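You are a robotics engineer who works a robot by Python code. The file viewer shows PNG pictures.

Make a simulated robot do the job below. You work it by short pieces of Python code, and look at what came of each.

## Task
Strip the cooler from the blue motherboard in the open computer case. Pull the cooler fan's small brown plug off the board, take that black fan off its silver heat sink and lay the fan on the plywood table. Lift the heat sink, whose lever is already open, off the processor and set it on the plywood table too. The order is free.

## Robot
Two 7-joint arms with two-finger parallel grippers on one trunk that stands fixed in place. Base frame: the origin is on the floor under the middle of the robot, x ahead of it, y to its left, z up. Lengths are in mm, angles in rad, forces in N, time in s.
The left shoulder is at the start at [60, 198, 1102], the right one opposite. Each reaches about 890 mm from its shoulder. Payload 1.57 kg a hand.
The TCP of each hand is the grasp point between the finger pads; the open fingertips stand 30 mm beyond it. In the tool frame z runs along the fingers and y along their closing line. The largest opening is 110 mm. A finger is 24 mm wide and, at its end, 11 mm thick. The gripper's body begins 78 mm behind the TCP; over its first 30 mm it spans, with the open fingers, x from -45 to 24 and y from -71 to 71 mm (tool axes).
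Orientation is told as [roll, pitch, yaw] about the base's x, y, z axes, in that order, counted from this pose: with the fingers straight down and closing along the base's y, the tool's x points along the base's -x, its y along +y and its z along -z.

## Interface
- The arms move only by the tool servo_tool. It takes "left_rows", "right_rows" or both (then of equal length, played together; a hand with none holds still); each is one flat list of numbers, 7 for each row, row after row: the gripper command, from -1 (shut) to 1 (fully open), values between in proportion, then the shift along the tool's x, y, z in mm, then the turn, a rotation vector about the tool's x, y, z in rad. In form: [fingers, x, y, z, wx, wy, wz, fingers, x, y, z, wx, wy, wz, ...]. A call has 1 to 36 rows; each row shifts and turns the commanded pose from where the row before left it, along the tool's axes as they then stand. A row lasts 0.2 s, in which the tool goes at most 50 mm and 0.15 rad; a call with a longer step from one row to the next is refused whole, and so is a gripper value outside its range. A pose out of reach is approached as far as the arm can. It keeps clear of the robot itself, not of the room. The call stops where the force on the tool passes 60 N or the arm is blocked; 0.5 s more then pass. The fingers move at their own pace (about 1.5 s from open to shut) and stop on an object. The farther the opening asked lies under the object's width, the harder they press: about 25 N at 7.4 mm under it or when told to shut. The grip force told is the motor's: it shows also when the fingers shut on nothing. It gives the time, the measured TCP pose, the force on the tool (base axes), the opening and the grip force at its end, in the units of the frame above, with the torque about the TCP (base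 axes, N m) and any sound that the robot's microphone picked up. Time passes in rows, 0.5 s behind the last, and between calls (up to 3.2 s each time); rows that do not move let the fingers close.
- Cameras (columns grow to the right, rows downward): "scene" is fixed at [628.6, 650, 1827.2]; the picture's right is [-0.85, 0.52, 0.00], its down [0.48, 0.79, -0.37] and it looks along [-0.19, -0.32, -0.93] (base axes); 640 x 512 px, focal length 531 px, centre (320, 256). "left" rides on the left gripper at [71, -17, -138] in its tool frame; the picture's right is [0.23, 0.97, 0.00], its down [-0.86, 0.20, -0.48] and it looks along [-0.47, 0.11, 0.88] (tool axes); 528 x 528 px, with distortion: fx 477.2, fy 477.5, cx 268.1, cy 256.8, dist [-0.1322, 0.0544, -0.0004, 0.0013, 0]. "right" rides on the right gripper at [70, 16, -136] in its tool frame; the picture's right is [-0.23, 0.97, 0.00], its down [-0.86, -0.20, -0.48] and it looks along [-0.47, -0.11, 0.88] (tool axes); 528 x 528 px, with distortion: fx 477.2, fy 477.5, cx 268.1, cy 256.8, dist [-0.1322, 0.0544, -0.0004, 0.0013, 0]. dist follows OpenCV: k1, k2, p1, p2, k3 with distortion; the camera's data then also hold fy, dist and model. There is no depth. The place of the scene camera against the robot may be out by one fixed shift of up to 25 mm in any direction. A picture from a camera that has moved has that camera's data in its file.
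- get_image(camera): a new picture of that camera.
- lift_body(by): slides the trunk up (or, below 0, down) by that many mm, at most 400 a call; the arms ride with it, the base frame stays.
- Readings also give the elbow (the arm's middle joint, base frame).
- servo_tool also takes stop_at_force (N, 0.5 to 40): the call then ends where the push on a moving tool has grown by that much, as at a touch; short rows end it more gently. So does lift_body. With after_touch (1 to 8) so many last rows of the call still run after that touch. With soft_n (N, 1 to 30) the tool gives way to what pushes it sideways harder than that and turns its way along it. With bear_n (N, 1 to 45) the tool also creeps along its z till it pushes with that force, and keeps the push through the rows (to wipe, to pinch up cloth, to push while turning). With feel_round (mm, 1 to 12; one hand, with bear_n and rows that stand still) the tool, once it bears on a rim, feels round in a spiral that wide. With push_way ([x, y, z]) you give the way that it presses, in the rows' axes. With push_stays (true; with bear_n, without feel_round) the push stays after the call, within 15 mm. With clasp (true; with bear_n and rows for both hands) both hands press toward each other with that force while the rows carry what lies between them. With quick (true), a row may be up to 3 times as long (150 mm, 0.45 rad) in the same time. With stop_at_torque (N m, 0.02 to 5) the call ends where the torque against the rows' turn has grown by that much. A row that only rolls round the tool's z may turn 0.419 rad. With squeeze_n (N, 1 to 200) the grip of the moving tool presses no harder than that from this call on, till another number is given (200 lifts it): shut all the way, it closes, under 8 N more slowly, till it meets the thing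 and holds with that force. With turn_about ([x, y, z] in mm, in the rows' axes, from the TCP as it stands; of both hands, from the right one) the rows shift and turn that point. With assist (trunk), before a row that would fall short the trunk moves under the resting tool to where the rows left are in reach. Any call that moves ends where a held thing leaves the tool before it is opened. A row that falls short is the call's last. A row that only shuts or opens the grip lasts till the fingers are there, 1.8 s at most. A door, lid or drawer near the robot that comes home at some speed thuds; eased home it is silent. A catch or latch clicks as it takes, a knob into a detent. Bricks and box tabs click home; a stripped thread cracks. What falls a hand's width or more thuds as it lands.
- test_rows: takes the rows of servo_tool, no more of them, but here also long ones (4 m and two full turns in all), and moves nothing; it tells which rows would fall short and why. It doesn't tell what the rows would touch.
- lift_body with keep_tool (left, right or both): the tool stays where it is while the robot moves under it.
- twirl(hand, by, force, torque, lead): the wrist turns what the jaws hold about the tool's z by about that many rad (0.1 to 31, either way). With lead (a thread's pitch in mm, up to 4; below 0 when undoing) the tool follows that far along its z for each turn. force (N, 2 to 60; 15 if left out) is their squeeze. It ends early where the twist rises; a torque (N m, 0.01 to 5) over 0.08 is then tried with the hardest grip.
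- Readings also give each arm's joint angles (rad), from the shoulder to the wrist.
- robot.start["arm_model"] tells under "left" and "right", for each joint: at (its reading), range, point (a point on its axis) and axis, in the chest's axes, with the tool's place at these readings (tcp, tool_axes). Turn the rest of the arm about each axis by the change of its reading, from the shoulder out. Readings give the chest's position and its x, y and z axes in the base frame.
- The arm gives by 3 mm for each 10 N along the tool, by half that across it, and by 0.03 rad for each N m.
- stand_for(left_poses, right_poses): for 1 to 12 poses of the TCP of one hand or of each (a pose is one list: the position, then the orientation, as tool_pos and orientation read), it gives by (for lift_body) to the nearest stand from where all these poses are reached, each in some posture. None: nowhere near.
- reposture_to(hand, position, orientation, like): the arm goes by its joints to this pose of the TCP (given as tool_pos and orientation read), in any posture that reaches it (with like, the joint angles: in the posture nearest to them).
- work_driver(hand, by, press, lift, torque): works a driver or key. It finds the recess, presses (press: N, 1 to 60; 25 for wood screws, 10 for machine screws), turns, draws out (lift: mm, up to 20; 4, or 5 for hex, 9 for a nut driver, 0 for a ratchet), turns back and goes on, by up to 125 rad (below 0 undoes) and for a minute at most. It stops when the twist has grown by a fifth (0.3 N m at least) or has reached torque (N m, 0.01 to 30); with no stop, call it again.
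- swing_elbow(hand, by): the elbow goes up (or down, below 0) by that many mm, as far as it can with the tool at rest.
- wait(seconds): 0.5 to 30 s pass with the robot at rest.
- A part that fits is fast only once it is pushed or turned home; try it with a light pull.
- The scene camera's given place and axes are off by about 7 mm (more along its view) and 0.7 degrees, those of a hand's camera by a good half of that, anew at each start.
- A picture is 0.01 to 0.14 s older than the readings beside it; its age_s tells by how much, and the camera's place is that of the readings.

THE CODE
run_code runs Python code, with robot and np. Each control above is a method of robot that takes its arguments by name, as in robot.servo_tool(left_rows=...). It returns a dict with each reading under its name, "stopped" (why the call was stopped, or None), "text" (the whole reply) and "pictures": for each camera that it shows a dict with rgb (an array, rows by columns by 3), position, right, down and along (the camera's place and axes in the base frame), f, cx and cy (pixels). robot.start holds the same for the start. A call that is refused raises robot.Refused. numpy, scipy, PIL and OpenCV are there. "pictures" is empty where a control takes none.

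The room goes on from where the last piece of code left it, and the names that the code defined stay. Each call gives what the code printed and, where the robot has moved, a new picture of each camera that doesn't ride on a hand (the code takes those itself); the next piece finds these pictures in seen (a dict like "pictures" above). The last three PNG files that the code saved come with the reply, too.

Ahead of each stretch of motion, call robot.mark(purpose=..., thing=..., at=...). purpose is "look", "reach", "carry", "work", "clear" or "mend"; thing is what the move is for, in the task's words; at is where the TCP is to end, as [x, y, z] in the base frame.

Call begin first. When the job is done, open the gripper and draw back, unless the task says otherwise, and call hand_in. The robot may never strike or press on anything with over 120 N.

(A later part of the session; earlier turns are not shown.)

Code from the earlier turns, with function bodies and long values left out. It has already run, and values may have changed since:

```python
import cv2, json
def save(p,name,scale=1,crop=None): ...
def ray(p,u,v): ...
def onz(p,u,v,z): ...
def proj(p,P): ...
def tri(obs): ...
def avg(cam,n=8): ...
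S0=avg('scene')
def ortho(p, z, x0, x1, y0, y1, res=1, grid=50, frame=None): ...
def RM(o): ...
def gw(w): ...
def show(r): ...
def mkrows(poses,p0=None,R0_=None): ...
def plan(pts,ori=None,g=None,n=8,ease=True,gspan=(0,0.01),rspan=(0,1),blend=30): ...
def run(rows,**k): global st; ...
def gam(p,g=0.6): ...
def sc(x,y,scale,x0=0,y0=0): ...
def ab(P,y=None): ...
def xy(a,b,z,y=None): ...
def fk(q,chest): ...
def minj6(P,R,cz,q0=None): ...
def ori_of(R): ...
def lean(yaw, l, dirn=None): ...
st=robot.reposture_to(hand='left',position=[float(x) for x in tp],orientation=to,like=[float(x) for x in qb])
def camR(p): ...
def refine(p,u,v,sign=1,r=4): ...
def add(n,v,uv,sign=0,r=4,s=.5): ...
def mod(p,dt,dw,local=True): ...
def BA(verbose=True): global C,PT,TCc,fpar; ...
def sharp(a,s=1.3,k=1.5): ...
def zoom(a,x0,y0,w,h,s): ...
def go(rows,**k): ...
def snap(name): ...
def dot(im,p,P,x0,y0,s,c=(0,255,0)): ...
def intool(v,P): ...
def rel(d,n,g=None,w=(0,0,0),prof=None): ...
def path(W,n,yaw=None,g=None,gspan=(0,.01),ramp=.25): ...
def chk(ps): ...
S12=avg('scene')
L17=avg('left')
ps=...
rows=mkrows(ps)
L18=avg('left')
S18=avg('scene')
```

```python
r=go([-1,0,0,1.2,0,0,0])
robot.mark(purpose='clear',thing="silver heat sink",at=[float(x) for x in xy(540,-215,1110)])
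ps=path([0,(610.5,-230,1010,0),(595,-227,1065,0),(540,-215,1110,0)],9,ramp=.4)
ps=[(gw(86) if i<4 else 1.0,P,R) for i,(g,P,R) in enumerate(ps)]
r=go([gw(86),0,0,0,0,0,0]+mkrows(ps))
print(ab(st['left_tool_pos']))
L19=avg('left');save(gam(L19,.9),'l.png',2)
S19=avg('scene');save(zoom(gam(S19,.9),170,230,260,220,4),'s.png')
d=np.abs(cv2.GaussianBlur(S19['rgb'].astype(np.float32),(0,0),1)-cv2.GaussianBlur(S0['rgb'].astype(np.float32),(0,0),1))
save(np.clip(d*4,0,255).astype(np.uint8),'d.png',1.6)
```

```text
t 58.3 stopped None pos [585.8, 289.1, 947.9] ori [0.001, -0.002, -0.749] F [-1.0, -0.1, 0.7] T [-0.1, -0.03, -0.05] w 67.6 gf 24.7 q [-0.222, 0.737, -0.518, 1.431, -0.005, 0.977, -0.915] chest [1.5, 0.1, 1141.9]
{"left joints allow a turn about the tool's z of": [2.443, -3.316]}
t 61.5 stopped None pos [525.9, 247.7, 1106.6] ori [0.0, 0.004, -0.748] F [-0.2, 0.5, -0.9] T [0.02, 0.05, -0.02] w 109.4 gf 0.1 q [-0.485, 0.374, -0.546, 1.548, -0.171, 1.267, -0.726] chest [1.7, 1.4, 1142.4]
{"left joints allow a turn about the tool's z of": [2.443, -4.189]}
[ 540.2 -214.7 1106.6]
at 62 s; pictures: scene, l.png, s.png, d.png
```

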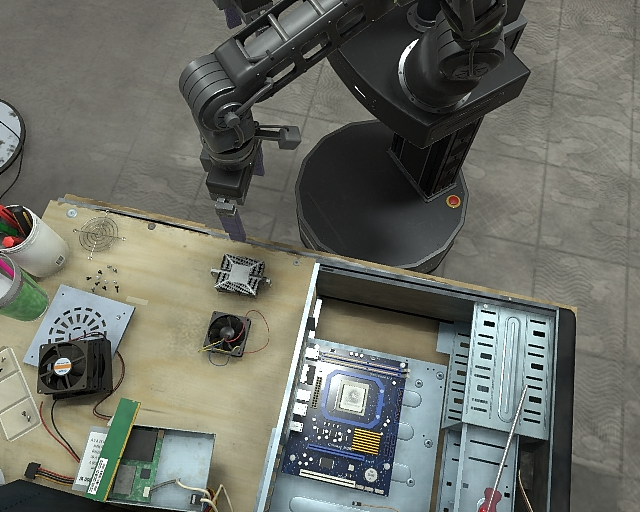

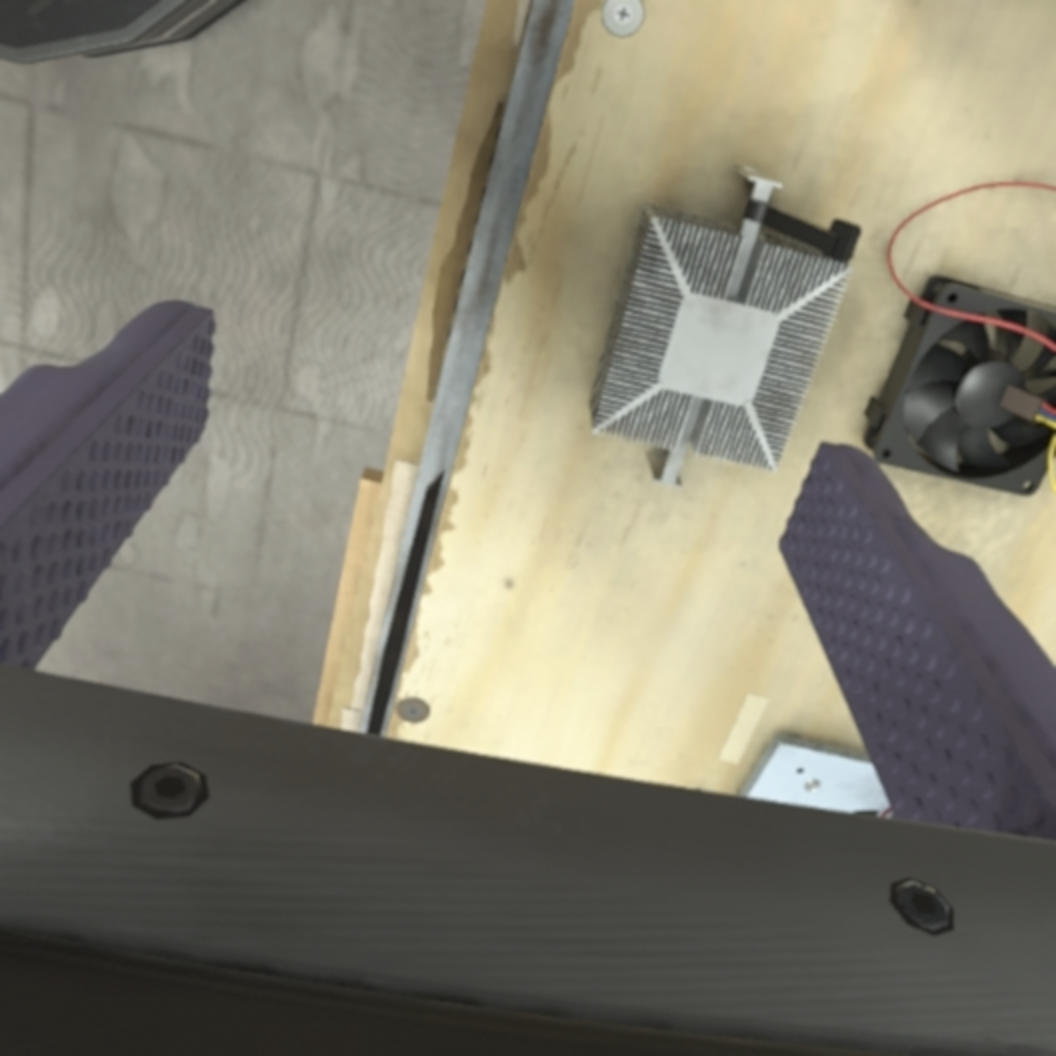

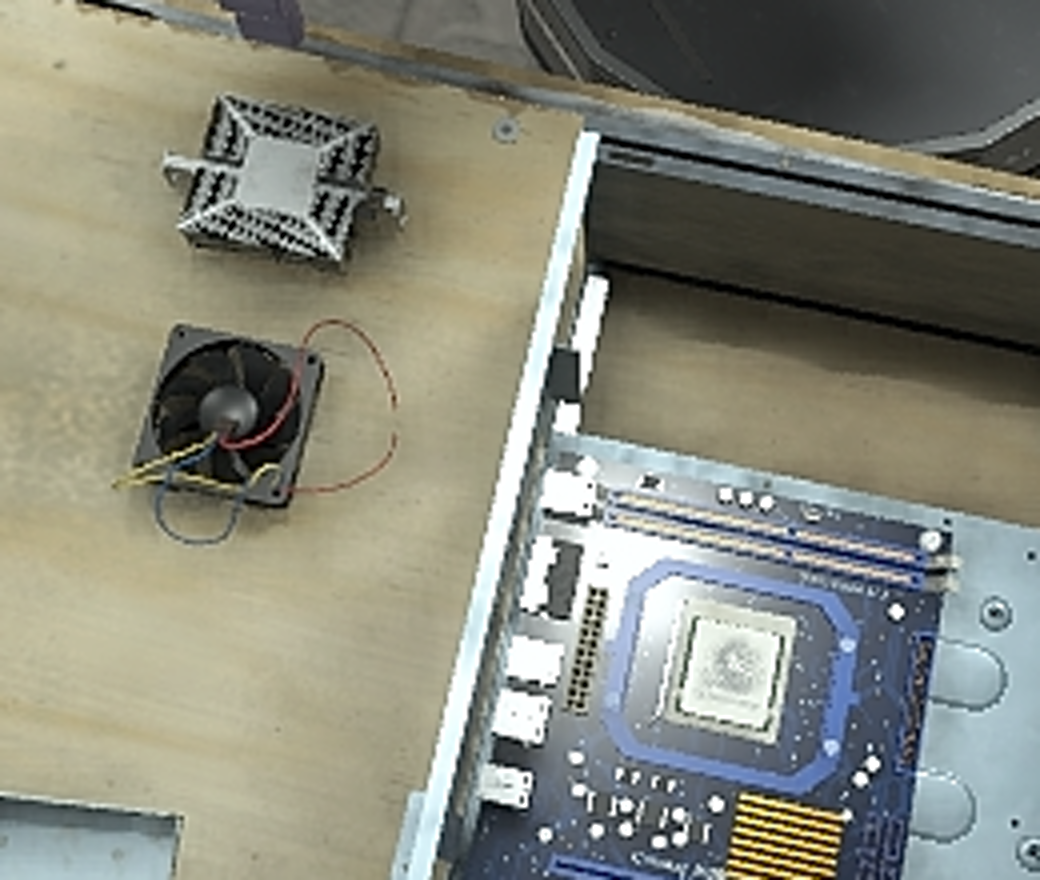

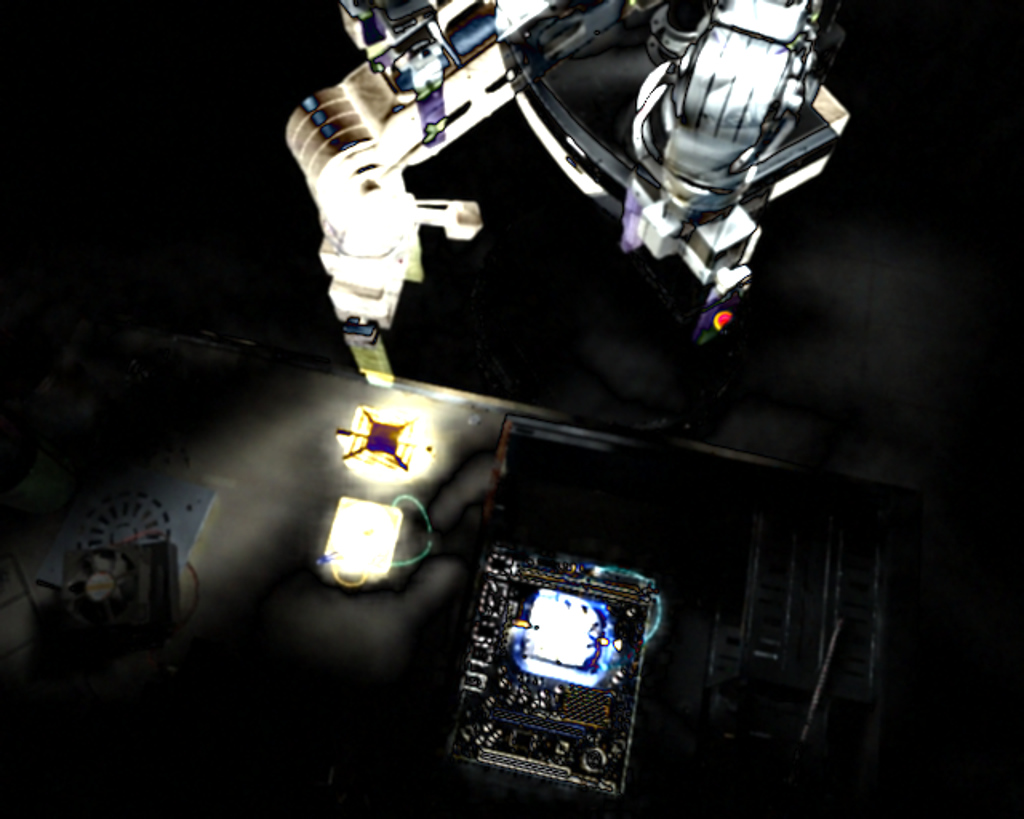

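```python
def shift(a,b,box):
    x0,y0,x1,y1=box
    A=a['rgb'][y0:y1,x0:x1].mean(2).astype(np.float32);B=b['rgb'][y0:y1,x0:x1].mean(2).astype(np.float32)
    _,M=cv2.findTransformECC(A,B,np.eye(2,3,dtype=np.float32),cv2.MOTION_TRANSLATION,(3,100,1e-6),None,3)
    return np.round(M[:,2]*1.7,2).tolist()
for nm,b in [('after fan',S12),('after sink',S18),('end',S19)]:
    print(nm,[shift(S0,b,bx) for bx in [(295,435,340,470),(350,455,388,488),(330,345,400,364),(480,320,545,375)]])
```

```text
after fan [[0.28999999165534973, -0.3199999928474426], [0.3100000023841858, -0.30000001192092896], [0.23000000417232513, -0.15000000596046448], [-0.009999999776482582, -0.009999999776482582]]
after sink [[-0.8600000143051147, 0.8500000238418579], [-0.8100000023841858, 0.7099999785423279], [-1.0800000429153442, 0.5400000214576721], [-0.019999999552965164, -0.029999999329447746]]
end [[-0.8999999761581421, 0.8399999737739563], [-0.8199999928474426, 0.699999988079071], [-1.149999976158142, 0.5799999833106995], [-0.029999999329447746, -0.0]]
at 62 s; pictures: none, as the robot has not moved
```

Request:
hand_in()

```text
Handed in.
```

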